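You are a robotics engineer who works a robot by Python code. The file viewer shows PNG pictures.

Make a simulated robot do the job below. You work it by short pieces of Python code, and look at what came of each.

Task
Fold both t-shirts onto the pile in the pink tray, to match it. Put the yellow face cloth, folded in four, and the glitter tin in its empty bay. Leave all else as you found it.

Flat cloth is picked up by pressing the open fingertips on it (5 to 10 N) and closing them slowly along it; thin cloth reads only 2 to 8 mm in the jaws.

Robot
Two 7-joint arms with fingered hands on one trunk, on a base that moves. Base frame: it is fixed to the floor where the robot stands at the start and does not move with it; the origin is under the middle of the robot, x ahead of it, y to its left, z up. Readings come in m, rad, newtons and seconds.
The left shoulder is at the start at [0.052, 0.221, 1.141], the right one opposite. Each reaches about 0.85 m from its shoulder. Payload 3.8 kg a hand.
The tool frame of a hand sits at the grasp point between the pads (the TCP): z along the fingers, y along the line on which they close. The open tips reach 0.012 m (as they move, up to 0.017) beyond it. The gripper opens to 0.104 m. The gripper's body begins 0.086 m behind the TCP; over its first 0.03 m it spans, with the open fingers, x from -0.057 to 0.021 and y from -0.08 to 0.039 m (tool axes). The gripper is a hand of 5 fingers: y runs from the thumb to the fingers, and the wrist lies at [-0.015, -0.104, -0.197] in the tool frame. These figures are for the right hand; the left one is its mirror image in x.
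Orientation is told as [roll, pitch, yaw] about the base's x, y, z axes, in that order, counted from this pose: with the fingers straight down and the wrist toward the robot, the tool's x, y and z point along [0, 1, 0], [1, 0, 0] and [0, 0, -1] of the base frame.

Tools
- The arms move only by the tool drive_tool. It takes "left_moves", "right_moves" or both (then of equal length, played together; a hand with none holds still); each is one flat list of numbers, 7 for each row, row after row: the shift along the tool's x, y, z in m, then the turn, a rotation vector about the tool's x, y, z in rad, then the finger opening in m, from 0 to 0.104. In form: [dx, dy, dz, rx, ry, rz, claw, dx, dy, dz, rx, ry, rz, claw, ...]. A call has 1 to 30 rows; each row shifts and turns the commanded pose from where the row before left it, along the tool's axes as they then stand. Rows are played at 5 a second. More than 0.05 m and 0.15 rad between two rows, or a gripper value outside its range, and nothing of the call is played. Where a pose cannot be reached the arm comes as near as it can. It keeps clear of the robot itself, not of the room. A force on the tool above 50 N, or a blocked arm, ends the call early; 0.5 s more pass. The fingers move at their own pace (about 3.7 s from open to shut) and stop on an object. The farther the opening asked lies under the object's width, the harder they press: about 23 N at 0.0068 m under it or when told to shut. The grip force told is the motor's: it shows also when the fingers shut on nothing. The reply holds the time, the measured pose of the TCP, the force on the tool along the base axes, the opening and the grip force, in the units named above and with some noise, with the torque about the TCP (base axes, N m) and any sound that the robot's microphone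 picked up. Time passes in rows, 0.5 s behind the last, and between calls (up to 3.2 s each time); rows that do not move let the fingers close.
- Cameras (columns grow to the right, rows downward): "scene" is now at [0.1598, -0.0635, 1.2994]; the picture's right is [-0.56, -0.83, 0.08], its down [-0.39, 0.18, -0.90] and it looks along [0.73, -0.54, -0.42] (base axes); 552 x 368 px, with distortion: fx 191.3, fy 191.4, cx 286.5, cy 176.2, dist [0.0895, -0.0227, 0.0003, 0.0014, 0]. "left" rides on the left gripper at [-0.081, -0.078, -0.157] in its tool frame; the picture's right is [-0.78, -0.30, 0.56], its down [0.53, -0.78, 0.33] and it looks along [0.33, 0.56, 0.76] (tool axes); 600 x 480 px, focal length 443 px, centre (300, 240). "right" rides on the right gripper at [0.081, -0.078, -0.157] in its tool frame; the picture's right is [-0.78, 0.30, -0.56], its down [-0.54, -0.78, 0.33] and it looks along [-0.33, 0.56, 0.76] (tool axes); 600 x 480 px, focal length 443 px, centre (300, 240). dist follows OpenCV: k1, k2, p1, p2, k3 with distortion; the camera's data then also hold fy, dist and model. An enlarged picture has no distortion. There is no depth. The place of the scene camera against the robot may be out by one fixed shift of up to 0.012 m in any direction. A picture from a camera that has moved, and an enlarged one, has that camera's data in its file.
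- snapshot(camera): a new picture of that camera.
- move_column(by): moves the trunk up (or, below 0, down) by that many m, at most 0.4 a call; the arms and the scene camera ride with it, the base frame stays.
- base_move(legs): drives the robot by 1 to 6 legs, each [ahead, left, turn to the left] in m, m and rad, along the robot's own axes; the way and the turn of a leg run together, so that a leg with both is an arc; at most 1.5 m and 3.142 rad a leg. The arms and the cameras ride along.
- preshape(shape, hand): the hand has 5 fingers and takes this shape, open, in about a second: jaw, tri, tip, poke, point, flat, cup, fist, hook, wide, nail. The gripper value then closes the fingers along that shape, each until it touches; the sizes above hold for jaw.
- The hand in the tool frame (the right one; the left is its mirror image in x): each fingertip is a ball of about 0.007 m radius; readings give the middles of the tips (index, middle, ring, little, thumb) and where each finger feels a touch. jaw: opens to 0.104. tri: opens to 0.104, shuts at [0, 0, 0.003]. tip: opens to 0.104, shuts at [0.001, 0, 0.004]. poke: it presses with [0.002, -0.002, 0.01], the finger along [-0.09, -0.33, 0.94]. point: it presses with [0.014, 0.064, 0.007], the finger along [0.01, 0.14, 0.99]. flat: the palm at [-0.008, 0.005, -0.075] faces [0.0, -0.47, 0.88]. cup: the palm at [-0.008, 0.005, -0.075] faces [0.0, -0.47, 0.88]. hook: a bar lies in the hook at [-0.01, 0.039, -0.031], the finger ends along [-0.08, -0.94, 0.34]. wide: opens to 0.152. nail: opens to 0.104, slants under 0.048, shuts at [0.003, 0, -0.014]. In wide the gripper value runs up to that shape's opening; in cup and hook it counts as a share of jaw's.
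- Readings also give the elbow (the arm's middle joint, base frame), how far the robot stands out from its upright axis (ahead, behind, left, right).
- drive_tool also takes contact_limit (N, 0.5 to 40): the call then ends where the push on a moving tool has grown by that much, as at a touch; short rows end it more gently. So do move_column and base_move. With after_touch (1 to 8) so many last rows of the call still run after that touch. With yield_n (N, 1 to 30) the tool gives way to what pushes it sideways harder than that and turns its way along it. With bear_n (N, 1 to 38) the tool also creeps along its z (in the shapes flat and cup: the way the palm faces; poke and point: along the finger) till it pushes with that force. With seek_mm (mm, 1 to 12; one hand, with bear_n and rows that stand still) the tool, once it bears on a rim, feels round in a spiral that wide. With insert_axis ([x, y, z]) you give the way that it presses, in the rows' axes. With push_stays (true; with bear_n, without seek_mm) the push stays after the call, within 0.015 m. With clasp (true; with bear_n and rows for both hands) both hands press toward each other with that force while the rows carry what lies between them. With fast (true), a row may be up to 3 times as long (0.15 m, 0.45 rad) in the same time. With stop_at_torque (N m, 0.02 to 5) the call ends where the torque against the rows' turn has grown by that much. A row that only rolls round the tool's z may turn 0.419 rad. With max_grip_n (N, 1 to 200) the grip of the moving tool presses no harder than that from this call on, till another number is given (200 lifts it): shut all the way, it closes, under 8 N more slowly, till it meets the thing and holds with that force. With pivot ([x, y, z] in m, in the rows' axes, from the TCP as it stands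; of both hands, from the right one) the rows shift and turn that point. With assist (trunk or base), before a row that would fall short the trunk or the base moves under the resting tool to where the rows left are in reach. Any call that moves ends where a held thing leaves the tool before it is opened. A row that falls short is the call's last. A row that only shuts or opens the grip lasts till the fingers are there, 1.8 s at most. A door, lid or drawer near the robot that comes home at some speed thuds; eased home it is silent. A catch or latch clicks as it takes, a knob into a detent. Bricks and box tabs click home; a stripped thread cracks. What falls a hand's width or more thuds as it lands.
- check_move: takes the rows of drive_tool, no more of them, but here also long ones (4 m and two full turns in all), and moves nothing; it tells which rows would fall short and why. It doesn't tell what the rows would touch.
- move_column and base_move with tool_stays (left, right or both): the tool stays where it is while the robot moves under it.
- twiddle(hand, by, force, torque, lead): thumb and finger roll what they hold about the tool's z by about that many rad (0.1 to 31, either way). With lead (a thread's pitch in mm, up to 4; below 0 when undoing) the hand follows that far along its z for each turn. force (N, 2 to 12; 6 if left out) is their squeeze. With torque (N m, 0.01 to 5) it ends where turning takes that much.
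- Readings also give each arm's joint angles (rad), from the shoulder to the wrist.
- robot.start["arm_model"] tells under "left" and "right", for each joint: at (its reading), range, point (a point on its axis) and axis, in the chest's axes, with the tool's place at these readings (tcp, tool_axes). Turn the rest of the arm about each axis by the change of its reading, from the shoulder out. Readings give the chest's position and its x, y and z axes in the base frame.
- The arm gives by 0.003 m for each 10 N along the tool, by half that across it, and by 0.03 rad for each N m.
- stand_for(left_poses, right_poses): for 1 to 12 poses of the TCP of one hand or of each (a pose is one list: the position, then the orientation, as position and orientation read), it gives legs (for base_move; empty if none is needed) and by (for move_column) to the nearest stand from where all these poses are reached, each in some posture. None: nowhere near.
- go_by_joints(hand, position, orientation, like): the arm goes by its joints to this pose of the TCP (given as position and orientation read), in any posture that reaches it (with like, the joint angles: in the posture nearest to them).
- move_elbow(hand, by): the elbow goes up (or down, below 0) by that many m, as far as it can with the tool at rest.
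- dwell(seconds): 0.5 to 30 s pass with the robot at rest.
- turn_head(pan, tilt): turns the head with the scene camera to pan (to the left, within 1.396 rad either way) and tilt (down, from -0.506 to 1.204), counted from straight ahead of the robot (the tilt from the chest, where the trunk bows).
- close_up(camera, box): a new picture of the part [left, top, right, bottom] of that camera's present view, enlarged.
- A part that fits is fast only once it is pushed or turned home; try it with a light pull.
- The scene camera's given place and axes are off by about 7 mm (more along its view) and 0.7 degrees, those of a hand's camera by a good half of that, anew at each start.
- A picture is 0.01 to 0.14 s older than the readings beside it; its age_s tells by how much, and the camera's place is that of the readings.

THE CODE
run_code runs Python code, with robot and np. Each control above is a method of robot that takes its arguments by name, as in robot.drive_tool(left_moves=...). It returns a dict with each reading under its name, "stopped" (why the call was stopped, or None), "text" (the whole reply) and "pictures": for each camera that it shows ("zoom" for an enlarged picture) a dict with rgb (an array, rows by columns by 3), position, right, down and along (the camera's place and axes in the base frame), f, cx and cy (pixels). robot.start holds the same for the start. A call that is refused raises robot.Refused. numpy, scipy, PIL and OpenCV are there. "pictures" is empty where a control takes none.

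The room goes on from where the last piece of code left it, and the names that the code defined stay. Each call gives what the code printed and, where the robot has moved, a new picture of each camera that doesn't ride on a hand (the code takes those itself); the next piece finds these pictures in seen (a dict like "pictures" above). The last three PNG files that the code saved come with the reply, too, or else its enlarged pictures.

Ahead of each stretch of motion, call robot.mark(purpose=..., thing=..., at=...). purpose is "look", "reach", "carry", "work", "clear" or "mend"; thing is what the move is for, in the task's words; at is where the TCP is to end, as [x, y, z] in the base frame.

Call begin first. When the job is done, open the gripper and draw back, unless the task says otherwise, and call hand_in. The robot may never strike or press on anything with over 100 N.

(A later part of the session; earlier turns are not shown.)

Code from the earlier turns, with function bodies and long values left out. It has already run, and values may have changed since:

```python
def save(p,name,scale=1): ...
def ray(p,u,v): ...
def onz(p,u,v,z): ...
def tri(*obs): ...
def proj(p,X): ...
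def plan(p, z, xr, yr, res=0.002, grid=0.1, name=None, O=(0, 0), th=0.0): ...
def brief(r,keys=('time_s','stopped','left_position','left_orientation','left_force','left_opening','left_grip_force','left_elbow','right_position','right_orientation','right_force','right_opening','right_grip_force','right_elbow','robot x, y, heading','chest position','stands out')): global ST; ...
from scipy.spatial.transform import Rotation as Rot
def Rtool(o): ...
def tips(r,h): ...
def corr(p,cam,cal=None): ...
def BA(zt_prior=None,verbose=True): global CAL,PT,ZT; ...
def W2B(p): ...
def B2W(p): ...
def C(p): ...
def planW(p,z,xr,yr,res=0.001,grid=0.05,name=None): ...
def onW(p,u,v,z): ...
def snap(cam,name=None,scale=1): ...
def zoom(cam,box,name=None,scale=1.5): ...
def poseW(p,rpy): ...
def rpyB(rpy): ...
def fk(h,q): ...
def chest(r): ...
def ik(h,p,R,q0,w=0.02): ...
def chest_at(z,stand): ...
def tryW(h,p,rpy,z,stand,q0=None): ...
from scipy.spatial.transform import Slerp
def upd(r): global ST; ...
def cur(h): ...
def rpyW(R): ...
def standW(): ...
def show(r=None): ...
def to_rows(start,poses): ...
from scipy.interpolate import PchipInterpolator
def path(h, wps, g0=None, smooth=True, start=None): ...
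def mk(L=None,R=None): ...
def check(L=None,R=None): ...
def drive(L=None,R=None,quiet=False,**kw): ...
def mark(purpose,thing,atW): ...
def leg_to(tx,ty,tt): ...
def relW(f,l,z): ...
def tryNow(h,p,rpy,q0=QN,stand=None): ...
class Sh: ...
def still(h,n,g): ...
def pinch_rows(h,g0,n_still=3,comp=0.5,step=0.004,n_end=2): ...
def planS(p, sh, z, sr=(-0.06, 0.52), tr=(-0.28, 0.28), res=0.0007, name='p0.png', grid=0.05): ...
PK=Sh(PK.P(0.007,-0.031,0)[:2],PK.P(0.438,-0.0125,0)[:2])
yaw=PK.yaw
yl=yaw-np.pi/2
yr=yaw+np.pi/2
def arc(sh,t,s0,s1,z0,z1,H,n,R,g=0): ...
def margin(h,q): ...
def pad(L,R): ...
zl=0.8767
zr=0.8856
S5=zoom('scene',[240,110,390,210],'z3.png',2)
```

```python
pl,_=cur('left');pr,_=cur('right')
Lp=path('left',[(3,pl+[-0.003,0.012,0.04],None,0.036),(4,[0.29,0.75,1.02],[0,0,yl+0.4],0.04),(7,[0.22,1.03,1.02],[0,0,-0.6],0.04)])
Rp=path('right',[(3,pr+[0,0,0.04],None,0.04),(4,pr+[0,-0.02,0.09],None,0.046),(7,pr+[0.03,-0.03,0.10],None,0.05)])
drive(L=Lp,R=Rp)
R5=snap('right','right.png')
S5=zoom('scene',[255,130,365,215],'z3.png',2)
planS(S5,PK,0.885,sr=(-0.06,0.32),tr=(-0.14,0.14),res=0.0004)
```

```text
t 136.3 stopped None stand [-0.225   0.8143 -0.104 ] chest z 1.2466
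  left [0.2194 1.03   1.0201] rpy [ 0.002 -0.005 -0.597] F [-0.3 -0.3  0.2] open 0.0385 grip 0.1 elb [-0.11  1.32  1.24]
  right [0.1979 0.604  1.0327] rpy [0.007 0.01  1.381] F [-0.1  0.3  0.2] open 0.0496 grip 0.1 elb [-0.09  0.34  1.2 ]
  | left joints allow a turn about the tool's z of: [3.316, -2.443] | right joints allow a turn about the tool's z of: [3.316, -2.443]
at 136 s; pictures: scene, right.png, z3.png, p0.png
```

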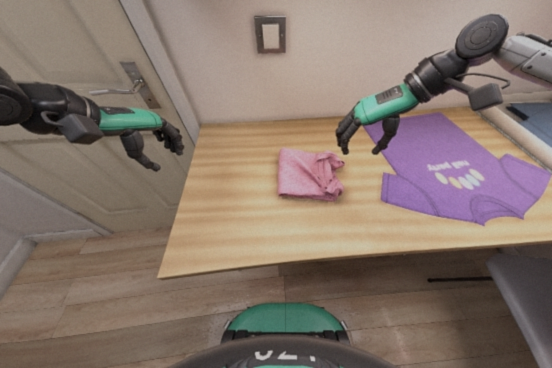

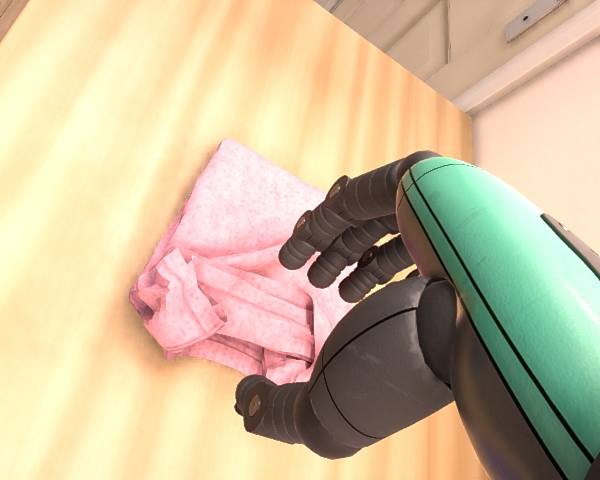

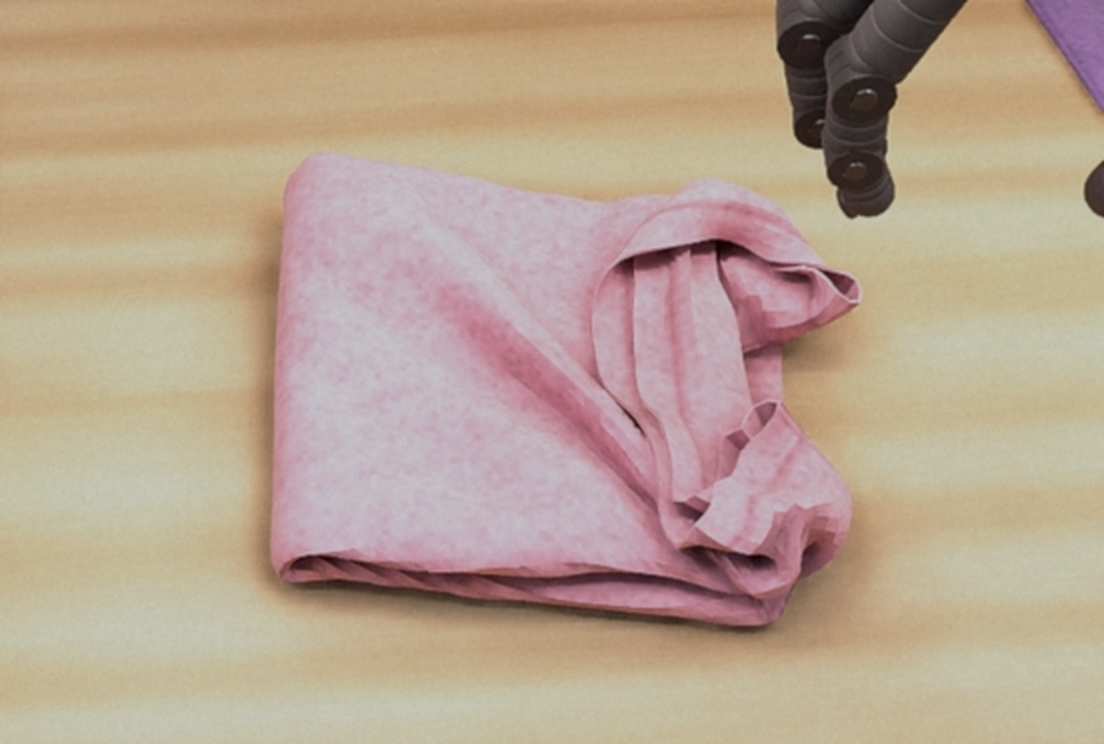

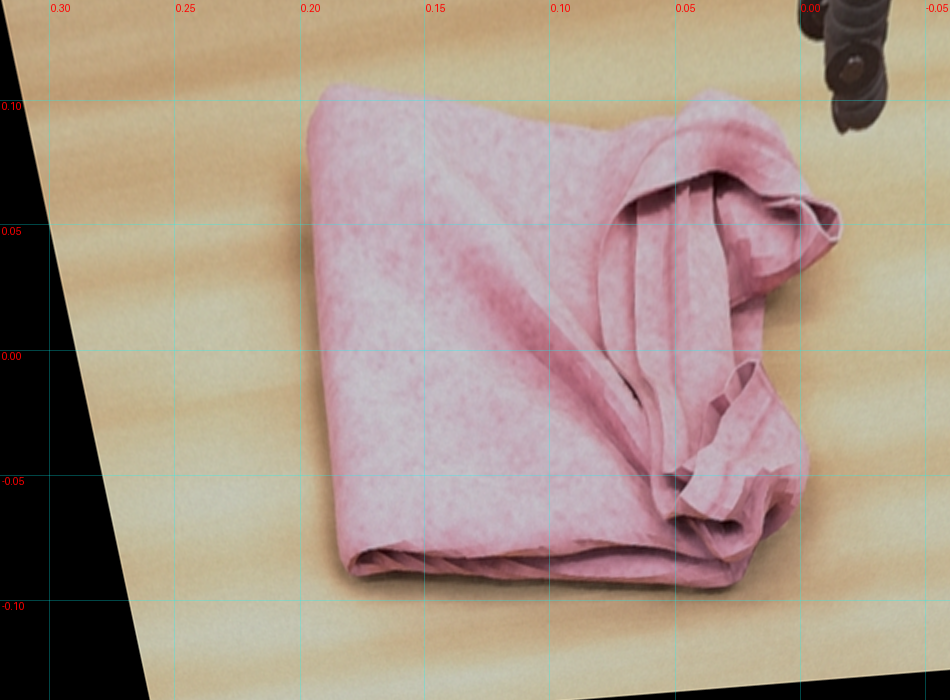

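```python
ZR=zoom('right',[120,220,340,396],'z1.png',1.8)
ZQ=zoom('scene',[305,143,353,205],'z2.png',2)
```

```text
at 136 s; pictures: z1.png, z2.png
```

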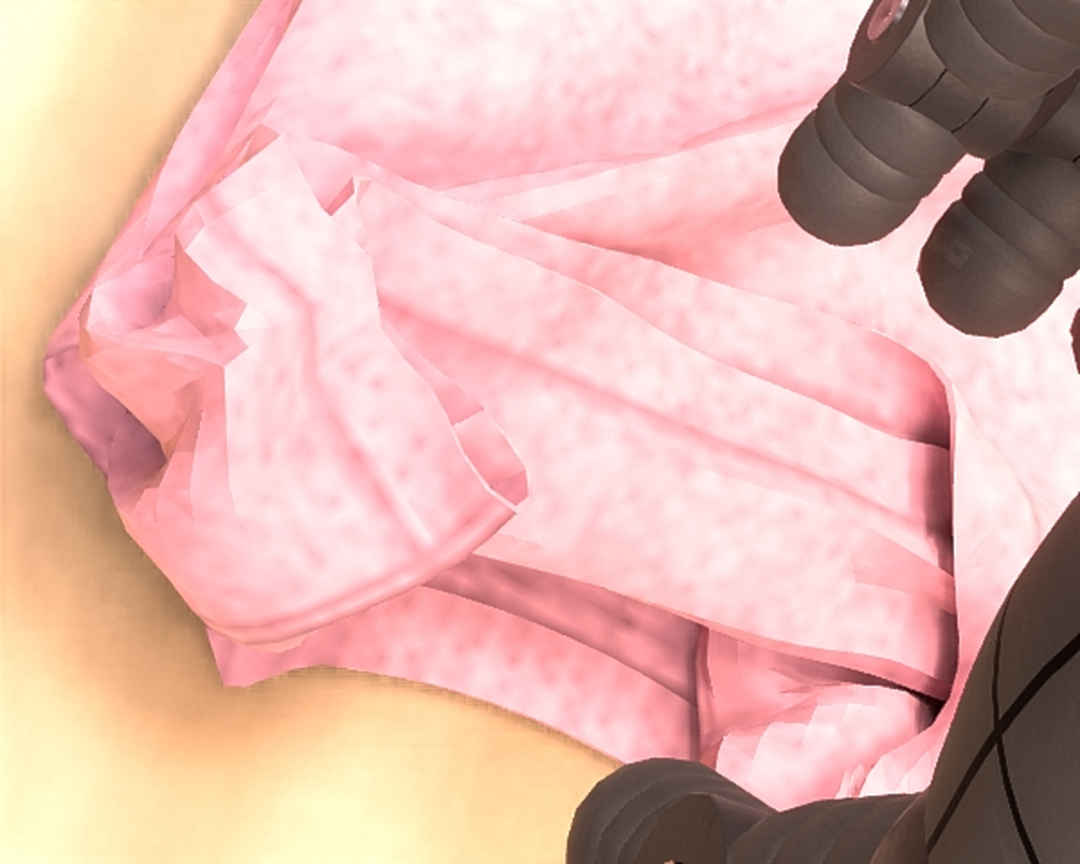

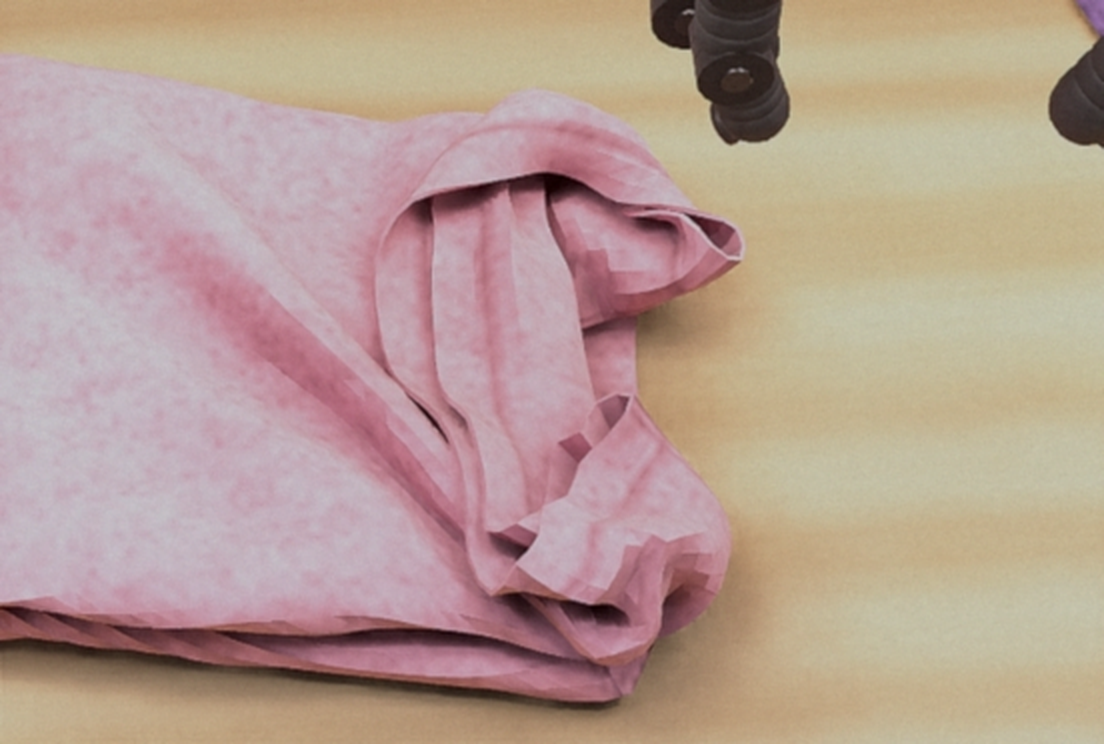

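```python
def triS(sh,*obs):
    X,e=tri(*[(C(p),u,v) for p,u,v in obs]); X=B2W(X); return np.r_[sh.inv(X),X[2]],np.round(e,4)
print(triS(PK,(ZQ,632/2,397/2),(ZR,525/1.8,497/1.8)))
print(triS(PK,(ZQ,433/2,200/2),(ZR,948/1.8,447/1.8)))
print(triS(PK,(ZQ,378/2,270/2),(ZR,880/1.8,330/1.8)))
print(triS(PK,(ZQ,488/2,532/2),(ZR,358/1.8,178/1.8)))
print(triS(PK,(ZQ,515/2,562/2),(ZR,277/1.8,137/1.8)))
print('shoulder corner',triS(PK,(ZQ,622/2,700/2),(ZR,45/1.8,365/1.8)))
print('fold near',triS(PK,(S5,277/2,572/2),(R5,222,141)))
```

```text
(array([ 0.0253, -0.0256,  0.914 ]), array([0.0029, 0.0029]))
(array([0.0693, 0.0382, 0.9094]), array([0.0022, 0.0022]))
(array([0.0834, 0.0214, 0.9027]), array([0.004, 0.004]))
(array([ 0.0586, -0.0637,  0.9066]), array([0.0012, 0.0012]))
(array([ 0.0542, -0.0773,  0.9143]), array([0.0008, 0.0008]))
shoulder corner (array([ 0.0238, -0.085 ,  0.8731]), array([0.0019, 0.0019]))
fold near (array([ 0.1823, -0.0835,  0.8799]), array([0.0005, 0.0005]))
at 136 s; pictures: none, as the robot has not moved
```

```python
mark('mend','pink t-shirt, turn the hem out',PK.P(-0.1,-0.015,0.92))
hl=PK.P(0.165,0.0,0.90)
Lp=path('left',[(7,hl+[0,0,0.05],[0,0,yaw-0.15],0.06),(3,hl,None,0.06)])
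Rp=path('right',[(7,PK.P(0.04,-0.012,0.985),[0,0.2,yr],0.08),(3,PK.P(0.055,-0.012,0.95),None,0.08)])
check(Lp,Rp)
drive(L=Lp,R=Rp)
drive(L=still('left',8,0.06),bear_n=4,push_stays=True)
R5=snap('right','right.png')
S5=zoom('scene',[240,110,390,210],'z3.png',2)
```

```text
every row is in reach
left fingertips at the last pose, as now bent (base frame): [[0.123, 0.904, 0.895], [0.11, 0.915, 0.895], [0.097, 0.926, 0.898], [0.086, 0.937, 0.911], [0.083, 0.865, 0.896]]
right fingertips at the last pose, as now bent (base frame): [[0.16, 0.831, 0.94], [0.169, 0.846, 0.94], [0.177, 0.861, 0.943], [0.181, 0.876, 0.956], [0.218, 0.804, 0.953]]
Traceback (most recent call last):
  File "code63", line 6, in <module>
    drive(L=Lp,R=Rp)
    ~~~~~^^^^^^^^^^^
  File "code16", line 45, in drive
    r=upd(robot.drive_tool(**mk(L,R),**kw))
          ~~~~~~~~~~~~~~~~^^^^^^^^^^^^^^^^
Refused: row 1 steps farther than a row can; nothing moved
at 136 s; pictures: scene
```

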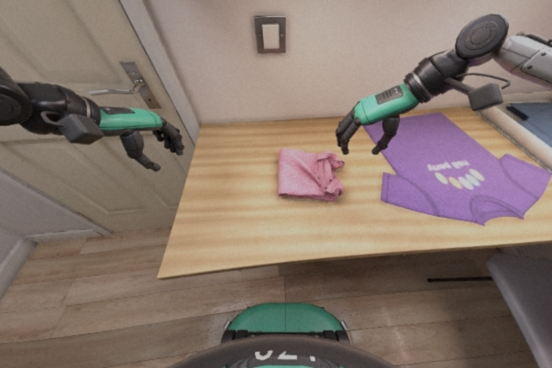

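```python
from scipy.interpolate import CubicHermiteSpline
def path(h,wps,g0=None,start=None):
    p,R=start or cur(h)
    g0=min(ST[h+'_opening'],0.104) if g0 is None else g0
    T=[0];P=[p];Rs=[R];G=[g0]
    for n,q,rpy,g in wps:
        T.append(T[-1]+n);P.append(P[-1] if q is None else np.array(q,float));Rs.append(Rs[-1] if rpy is None else (Rtool(rpy) if np.ndim(rpy)==1 else rpy));G.append(G[-1] if g is None else g)
    t=np.arange(1,T[-1]+1);P=np.array(P)
    D=PchipInterpolator(T,P).derivative()(T)
    D[0]=0.6*(P[1]-P[0])/(T[1]-T[0]); D[-1]=0.5*(P[-1]-P[-2])/(T[-1]-T[-2])
    Pi=CubicHermiteSpline(T,P,D)(t)
    Ri=Slerp(T,Rot.from_matrix(np.array(Rs)))(t).as_matrix()
    return list(zip(Pi,Ri,np.interp(t,T,G)))
def split(L,R):
    seqs={h:s for h,s in(('left',L),('right',R)) if s is not None}
    prev={h:(*cur(h),seqs[h][0][2]) for h in seqs}; out={h:[] for h in seqs}
    for i in range(len(next(iter(seqs.values())))):
        k=1
        for h,s in seqs.items():
            k=max(k,int(np.ceil(np.linalg.norm(s[i][0]-prev[h][0])/0.049)),int(np.ceil(Rot.from_matrix(prev[h][1].T@s[i][1]).magnitude()/0.148)))
        for h,s in seqs.items():
            a=prev[h];b=s[i];rv=Rot.from_matrix(a[1].T@b[1]).as_rotvec()
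            for j in range(1,k+1): out[h].append((a[0]+(b[0]-a[0])*j/k,a[1]@Rot.from_rotvec(rv*j/k).as_matrix(),a[2]+(b[2]-a[2])*j/k))
            prev[h]=b
    return out.get('left'),out.get('right')
def drive(L=None,R=None,quiet=False,**kw):
    if not kw.get('fast'): L,R=split(L,R)
    r=upd(robot.drive_tool(**mk(L,R),**kw))
    if not quiet: show(r)
    return r
Lp=path('left',[(8,hl+[0,0,0.05],[0,0,yaw-0.15],0.06),(3,hl,None,0.06)])
Rp=path('right',[(8,PK.P(0.04,-0.012,0.985),[0,0.2,yr],0.08),(3,PK.P(0.055,-0.012,0.95),None,0.08)])
drive(L=Lp,R=Rp)
drive(L=still('left',8,0.06),bear_n=4,push_stays=True)
R5=snap('right','right.png')
S5=zoom('scene',[240,110,390,210],'z3.png',2)
```

```text
t 139.5 stopped None stand [-0.2249  0.8143 -0.104 ] chest z 1.2468
  left [0.2642 0.7625 0.8994] rpy [ 0.002  0.003 -0.344] F [-0.3 -0.4  0.6] open 0.0603 grip 0.0 elb [0.06 1.12 1.1 ]
  right [0.2329 0.6562 0.9496] rpy [-0.002  0.193  1.382] F [-0.1 -0.3  0.6] open 0.0788 grip 0.1 elb [-0.02  0.39  1.18]
  | left joints allow a turn about the tool's z of: [2.443, -1.222] | right joints allow a turn about the tool's z of: [2.094, -2.269]
t 141.4 stopped None stand [-0.2249  0.8143 -0.104 ] chest z 1.2468
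  left [0.2648 0.7626 0.8908] rpy [ 0.002  0.003 -0.335] F [ 0.2 -0.3  0.8] open 0.0603 grip 0.1 elb [0.06 1.12 1.1 ]
  right [0.2328 0.6563 0.9496] rpy [-0.002  0.193  1.382] F [-0.1 -0.4  0.7] open 0.0788 grip 0.1 elb [-0.02  0.39  1.18]
  | left_mean force: [0.56, -0.01, 0.78] | left_still pressing with: 4 | right_mean force: [0.16, -0.2, 0.76] | left joints allow a turn about the tool's z of: [2.443, -1.222]
at 141 s; pictures: scene, right.png, z3.png
```

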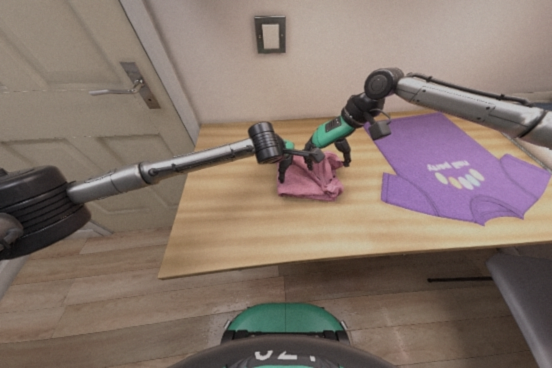

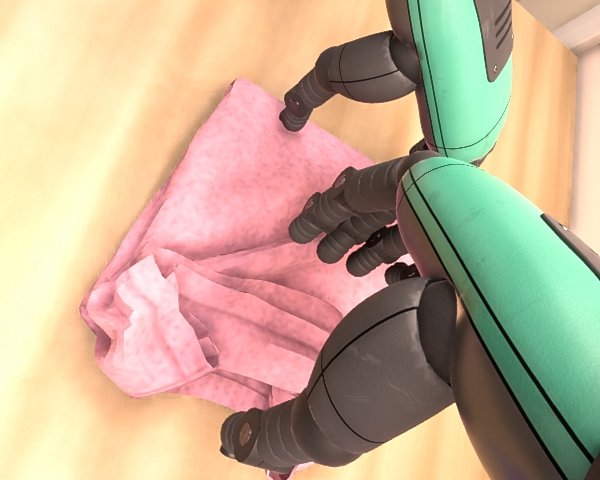

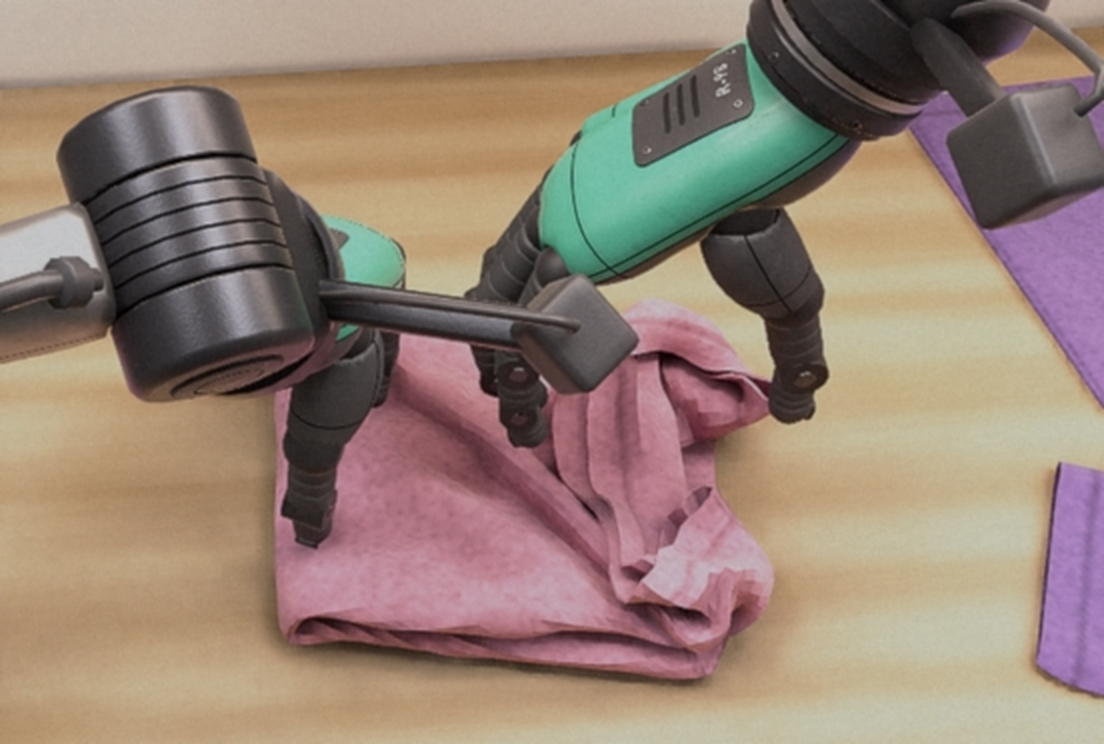

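```python
p,R=cur('left')
drive(L=[(p-[0,0,0.004],R,0.06),(p-[0,0,0.007],R,0.06)]+[(p-[0,0,0.007],R,0.06)]*5,bear_n=4,push_stays=True)
Rp=path('right',[(3,PK.P(0.058,-0.012,0.918),None,0.08),(2,PK.P(0.052,-0.012,0.911),None,0.08),(5,PK.P(0.0,-0.012,0.912),None,0.08),(6,PK.P(-0.07,-0.012,0.913),None,0.08),(3,PK.P(-0.10,-0.012,0.925),None,0.08),(3,PK.P(-0.10,-0.02,0.97),None,0.08)])
drive(R=Rp)
R5=snap('right','right.png')
S5=zoom('scene',[240,110,390,210],'z3.png',2)
```

```text
t 143.2 stopped None stand [-0.2249  0.8143 -0.104 ] chest z 1.2468
  left [0.2637 0.7625 0.8844] rpy [ 0.002  0.003 -0.335] F [ 0.2 -0.   3.3] open 0.0599 grip 0.1 elb [0.06 1.12 1.1 ]
  right [0.2328 0.6563 0.9497] rpy [-0.002  0.193  1.382] F [-0.1 -0.4  0.7] open 0.0788 grip 0.1 elb [-0.02  0.39  1.18]
  | left_mean force: [0.2, 0.35, 3.12] | left_still pressing with: 4 | right_mean force: [0.19, -0.18, 0.76] | left joints allow a turn about the tool's z of: [2.443, -1.047]
t 148.1 stopped None stand [-0.2249  0.8143 -0.104 ] chest z 1.2469
  left [0.2641 0.7624 0.8839] rpy [ 0.002  0.002 -0.335] F [ 0.5 -0.5  3.8] open 0.0599 grip 0.0 elb [0.06 1.12 1.1 ]
  right [0.1974 0.5041 0.9714] rpy [-0.004  0.199  1.382] F [ 0.2 -0.3  0.6] open 0.0792 grip 0.0 elb [-0.11  0.33  1.2 ]
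  | left_still pressing with: 4 | right joints allow a turn about the tool's z of: [3.491, -2.269]
at 148 s; pictures: scene, right.png, z3.png
```

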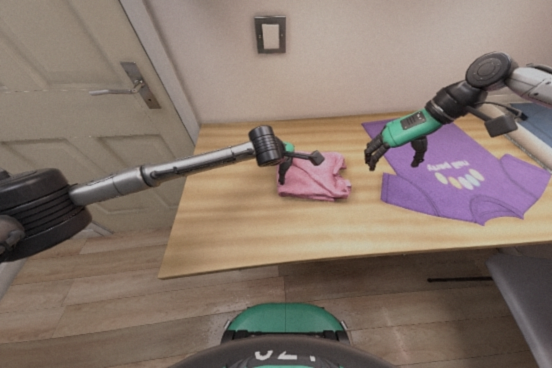

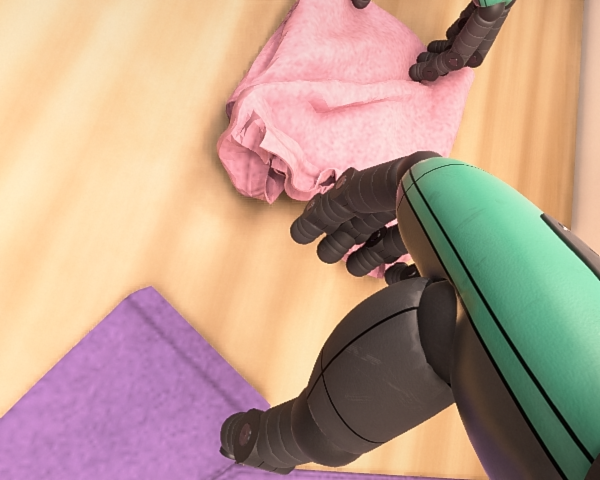

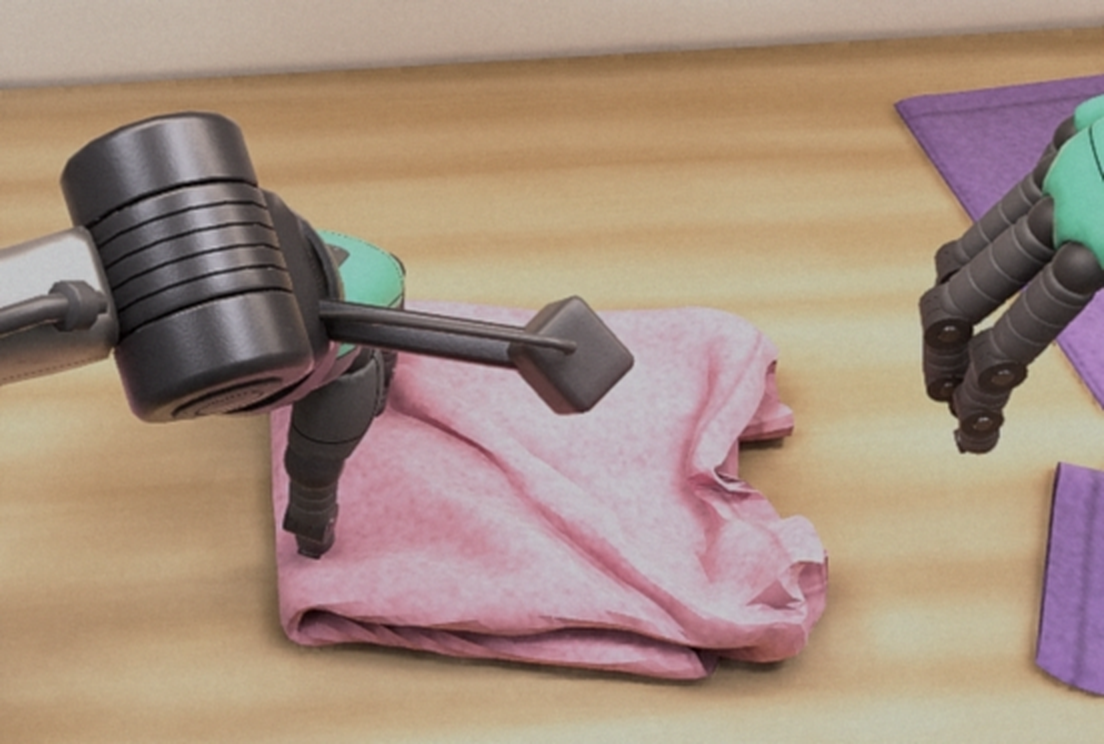

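```python
ZR=zoom('right',[200,60,400,220],'z1.png',1.8)
ZQ=zoom('scene',[312,143,360,205],'z2.png',2)
planS(S5,PK,0.892,sr=(-0.08,0.30),tr=(-0.14,0.14),res=0.0004)
```

```text
at 152 s; pictures: z1.png, z2.png, p0.png
```

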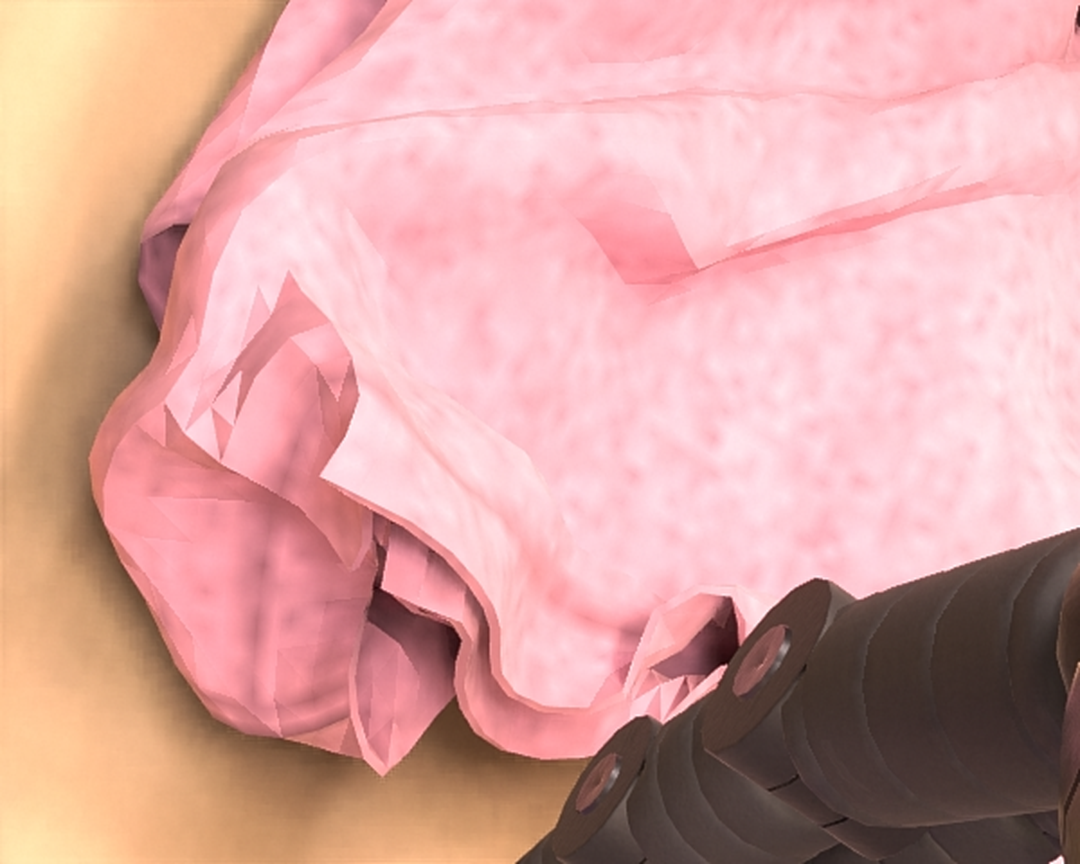

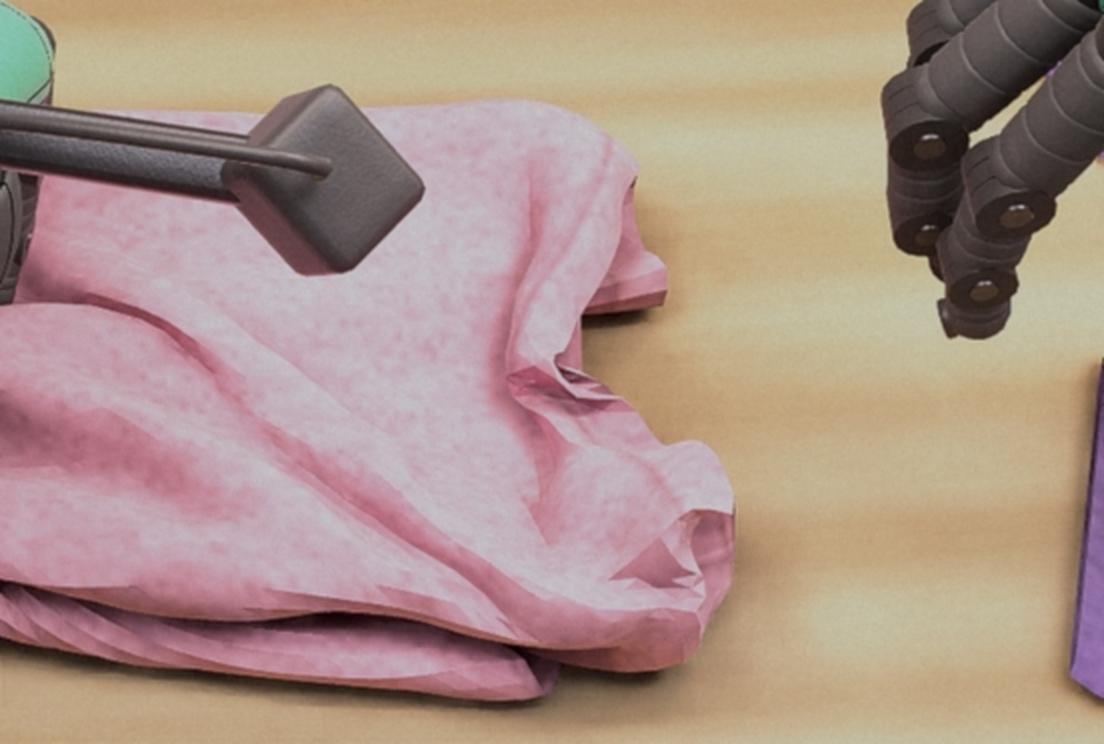

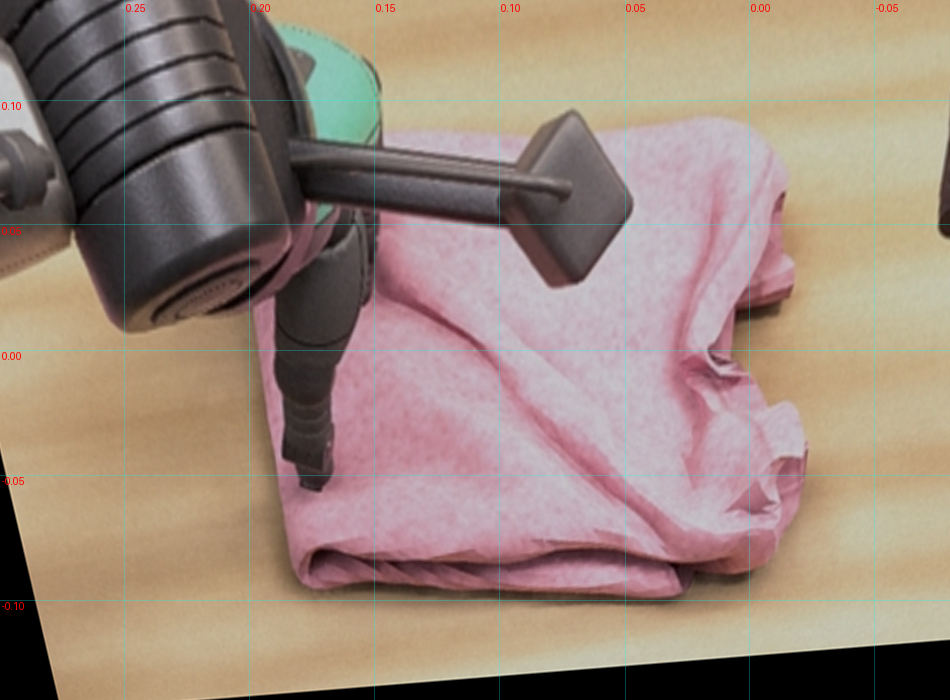

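```python
mark('reach','pink t-shirt, fold edge',PK.P(0.165,0,0.9))
pl,_=cur('left')
Lp=path('left',[(3,pl+[0,0.003,0.04],None,0.06),(5,pl+[-0.05,0.17,0.12],None,0.06),(6,[0.17,1.02,1.04],[0,0,-0.45],0.05)])
Rp=path('right',[(5,PK.P(-0.04,-0.01,0.98),[0,0.15,yr+0.03],0.065),(6,PK.P(0.15,-0.01,0.955),[0,0.1,yr+0.06],0.05),(3,PK.P(0.165,-0.006,0.925),None,0.05)])
drive(L=Lp,R=Rp)
R5=snap('right','right.png')
S5=zoom('scene',[240,110,390,210],'z3.png',2)
planS(S5,PK,0.888,sr=(-0.08,0.30),tr=(-0.14,0.14),res=0.0004)
```

```text
t 156.0 stopped None stand [-0.2249  0.8143 -0.104 ] chest z 1.2458
  left [0.1712 1.0208 1.0387] rpy [-0.003 -0.003 -0.447] F [ 0.  -0.6  0.2] open 0.0496 grip 0.0 elb [-0.14  1.32  1.26]
  right [0.2585 0.7636 0.9244] rpy [0.007 0.101 1.449] F [-0.1 -0.1  0.5] open 0.0496 grip 0.1 elb [0.02 0.46 1.15]
  | left joints allow a turn about the tool's z of: [3.665, -0.175] | right joints allow a turn about the tool's z of: [3.665, -1.222]
at 156 s; pictures: scene, right.png, z3.png, p0.png
```

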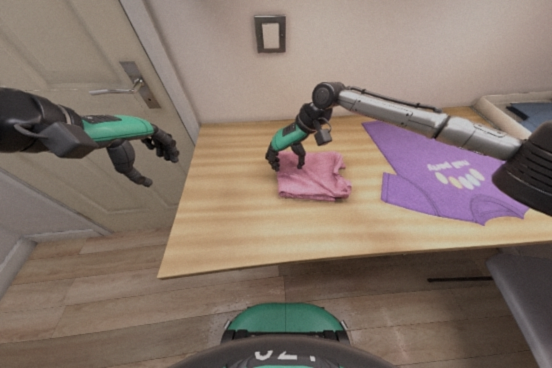

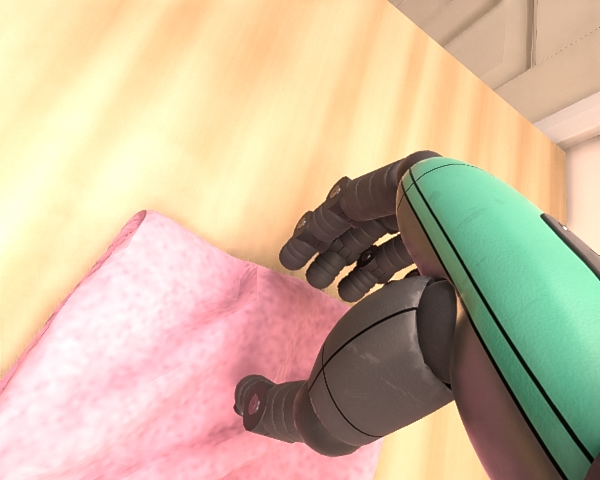

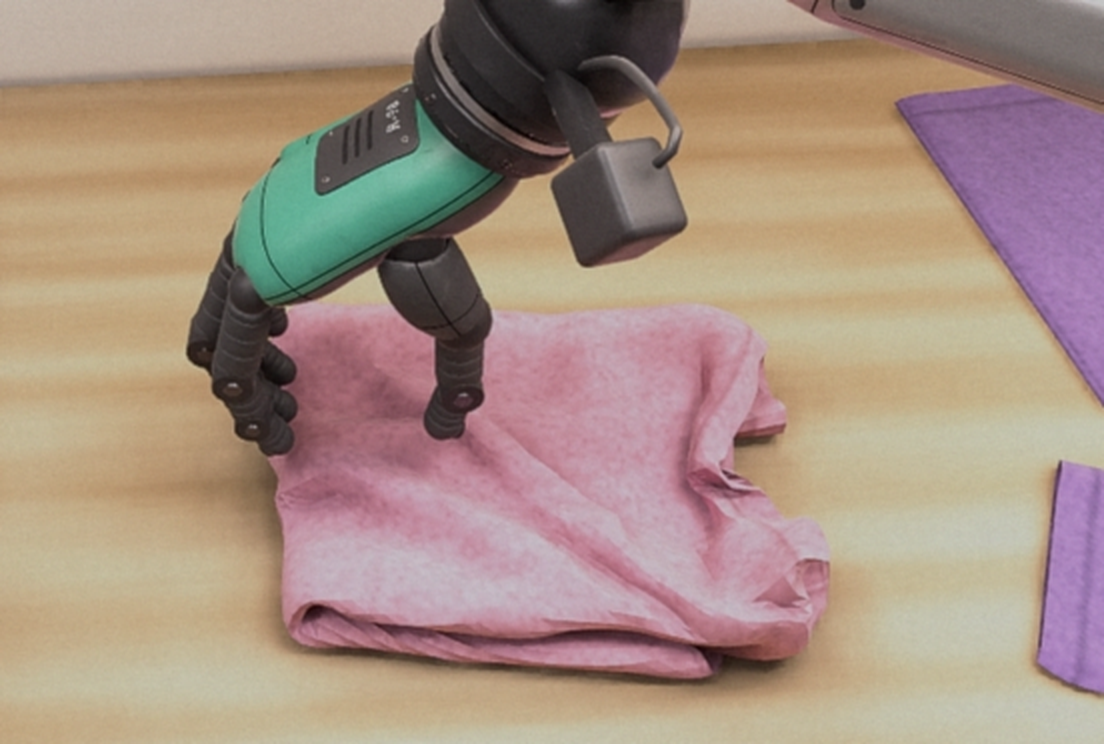

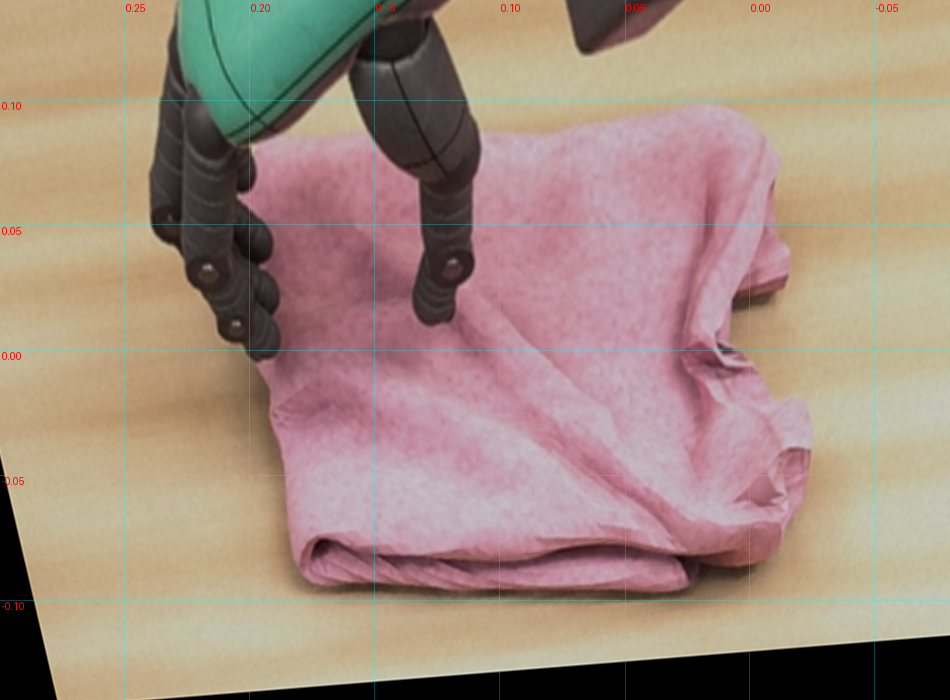

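```python
drive(R=path('right',[(2,PK.P(0.171,-0.01,0.91),[0,0.1,yr+0.1],0.052),(2,PK.P(0.171,-0.01,0.897),None,0.052)]),quiet=True)
drive(R=pinch_rows('right',0.052,5,comp=0.0,n_end=3),bear_n=6,max_grip_n=14)
print(ST['right_fingertips'],PK.inv(cur('right')[0]))
R5=snap('right','right.png')
S5=zoom('scene',[240,110,390,210],'z3.png',2)
```

```text
t 162.9 stopped None stand [-0.2249  0.8143 -0.104 ] chest z 1.2458
  left [0.1708 1.0208 1.0387] rpy [-0.003 -0.004 -0.456] F [ 0.3 -0.4  0.2] open 0.0496 grip 0.0 elb [-0.14  1.32  1.26]
  right [0.2572 0.7684 0.8873] rpy [-0.005  0.101  1.48 ] F [-0.2 -0.9  6.5] open 0.017 grip 14.1 elb [0.02 0.47 1.14]
  | left_mean force: [0.54, 0.01, 0.25] | right_mean force: [0.56, -0.23, 4.65] | right joints allow a turn about the tool's z of: [3.491, -1.047]
[[0.0063, 0.0144, 0.0025], [-0.0111, 0.0151, 0.0025], [-0.027, 0.0124, 0.0009], [-0.0429, 0.0127, -0.0118], [0.0018, -0.0101, 0.0008]] [ 0.17   -0.0093]
at 163 s; pictures: scene, right.png, z3.png
```

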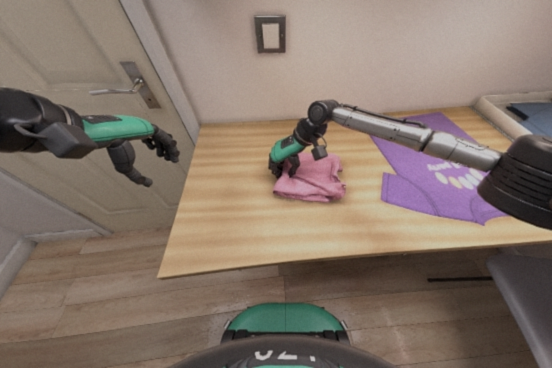

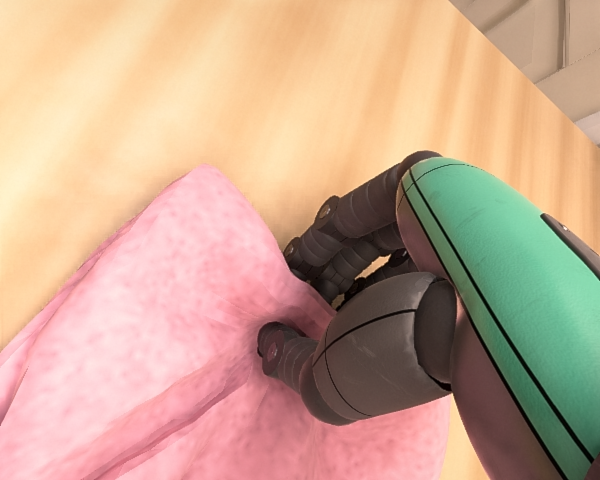

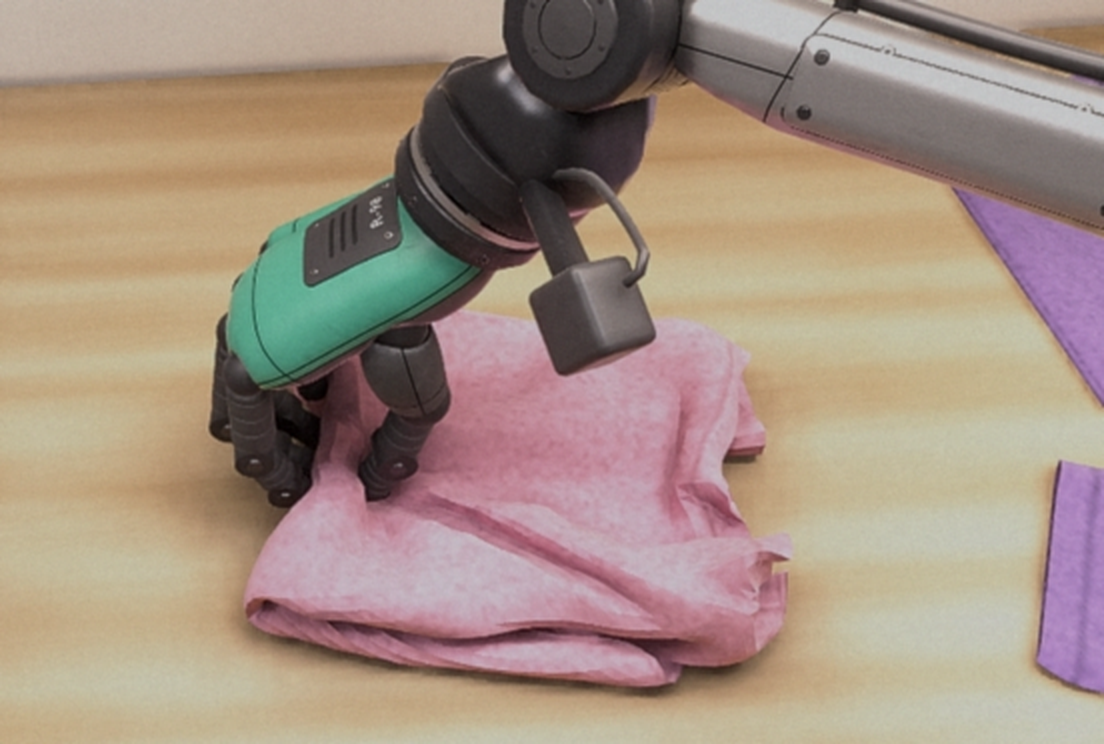

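```python
mark('carry','pink t-shirt',[-0.123,-0.075,0.93])
p0,_=cur('right')
Rp=path('right',[(4,p0+[-0.002,-0.008,0.045],None,0),(5,p0+[-0.025,-0.06,0.125],[0,0.0,1.45],0),(5,p0+[-0.085,-0.11,0.2],[0,-0.05,1.4],0),(4,p0+[-0.125,-0.135,0.25],[0,-0.05,1.35],0)],g0=0)
drive(R=Rp)
R5=snap('right','right.png')
S5=zoom('scene',[230,40,450,240],'z3.png',2)
L5=snap('left','left.png')
```

```text
t 167.1 stopped None stand [-0.225   0.8143 -0.104 ] chest z 1.2457
  left [0.1714 1.0207 1.0384] rpy [-0.003 -0.004 -0.456] F [ 0.1 -0.6  0.3] open 0.0496 grip 0.1 elb [-0.14  1.32  1.26]
  right [0.1324 0.6316 1.1347] rpy [-0.002 -0.051  1.351] F [-0.2 -0.1 -0.9] open 0.0118 grip 14.2 elb [-0.12  0.32  1.23]
  | right joints allow a turn about the tool's z of: [3.665, -2.618]
at 168 s; pictures: scene, right.png, z3.png, left.png
```

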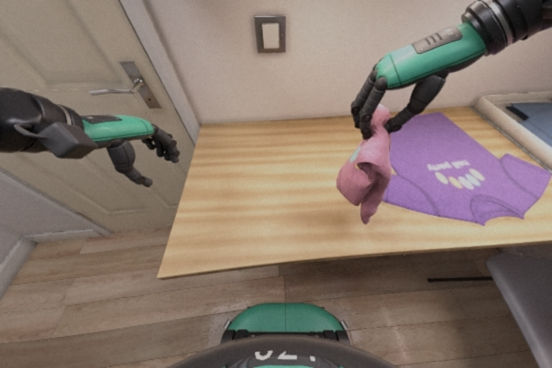

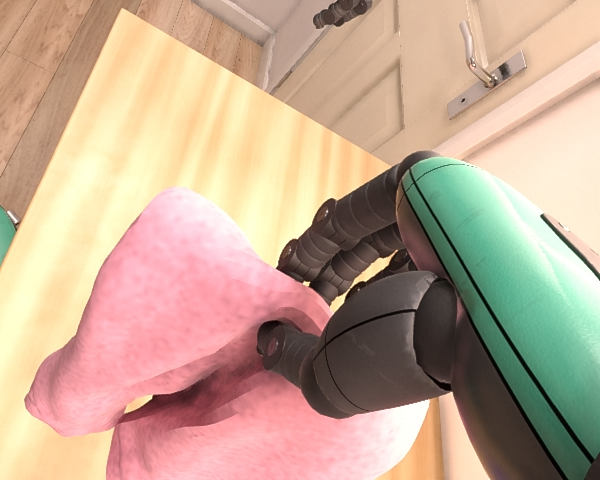

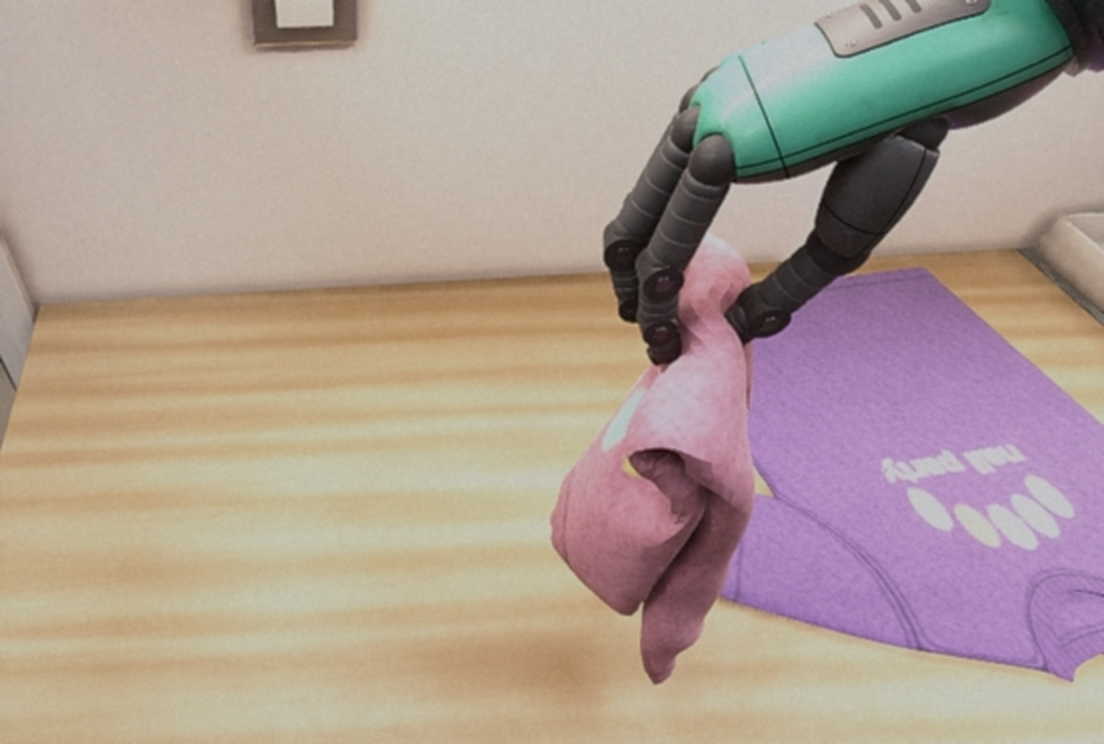

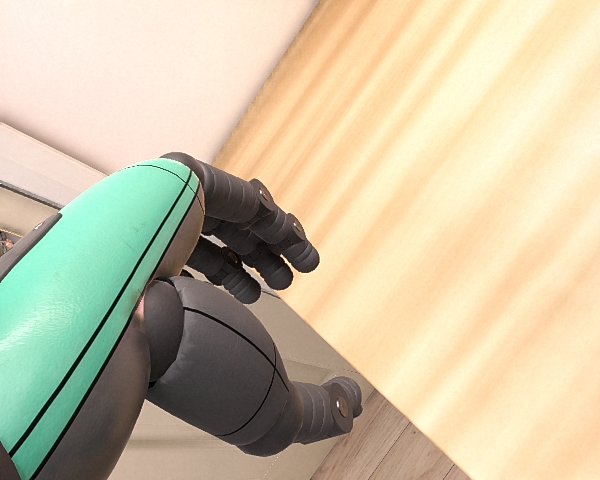

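```python
drive(R=path('right',[(14,[0.20,0.66,1.125],[0,-0.25,0.15],0)],g0=0))
R5=snap('right','right.png')
upd(robot.turn_head(pan=-0.7,tilt=0.6))
S6=snap('scene','scene.png',2)
```

```text
t 171.9 stopped None stand [-0.2249  0.8143 -0.104 ] chest z 1.245
  left [0.1715 1.0208 1.0383] rpy [-0.003 -0.004 -0.456] F [-0.1 -0.4  0.3] open 0.0496 grip 0.1 elb [-0.14  1.32  1.26]
  right [0.1994 0.6608 1.1251] rpy [ 0.003 -0.248  0.15 ] F [ 0.1 -0.4 -0.4] open 0.0107 grip 13.7 elb [-0.09  0.33  1.22]
  | right joints allow a turn about the tool's z of: [1.92, -4.014]
at 174 s; pictures: scene, right.png, scene.png
```

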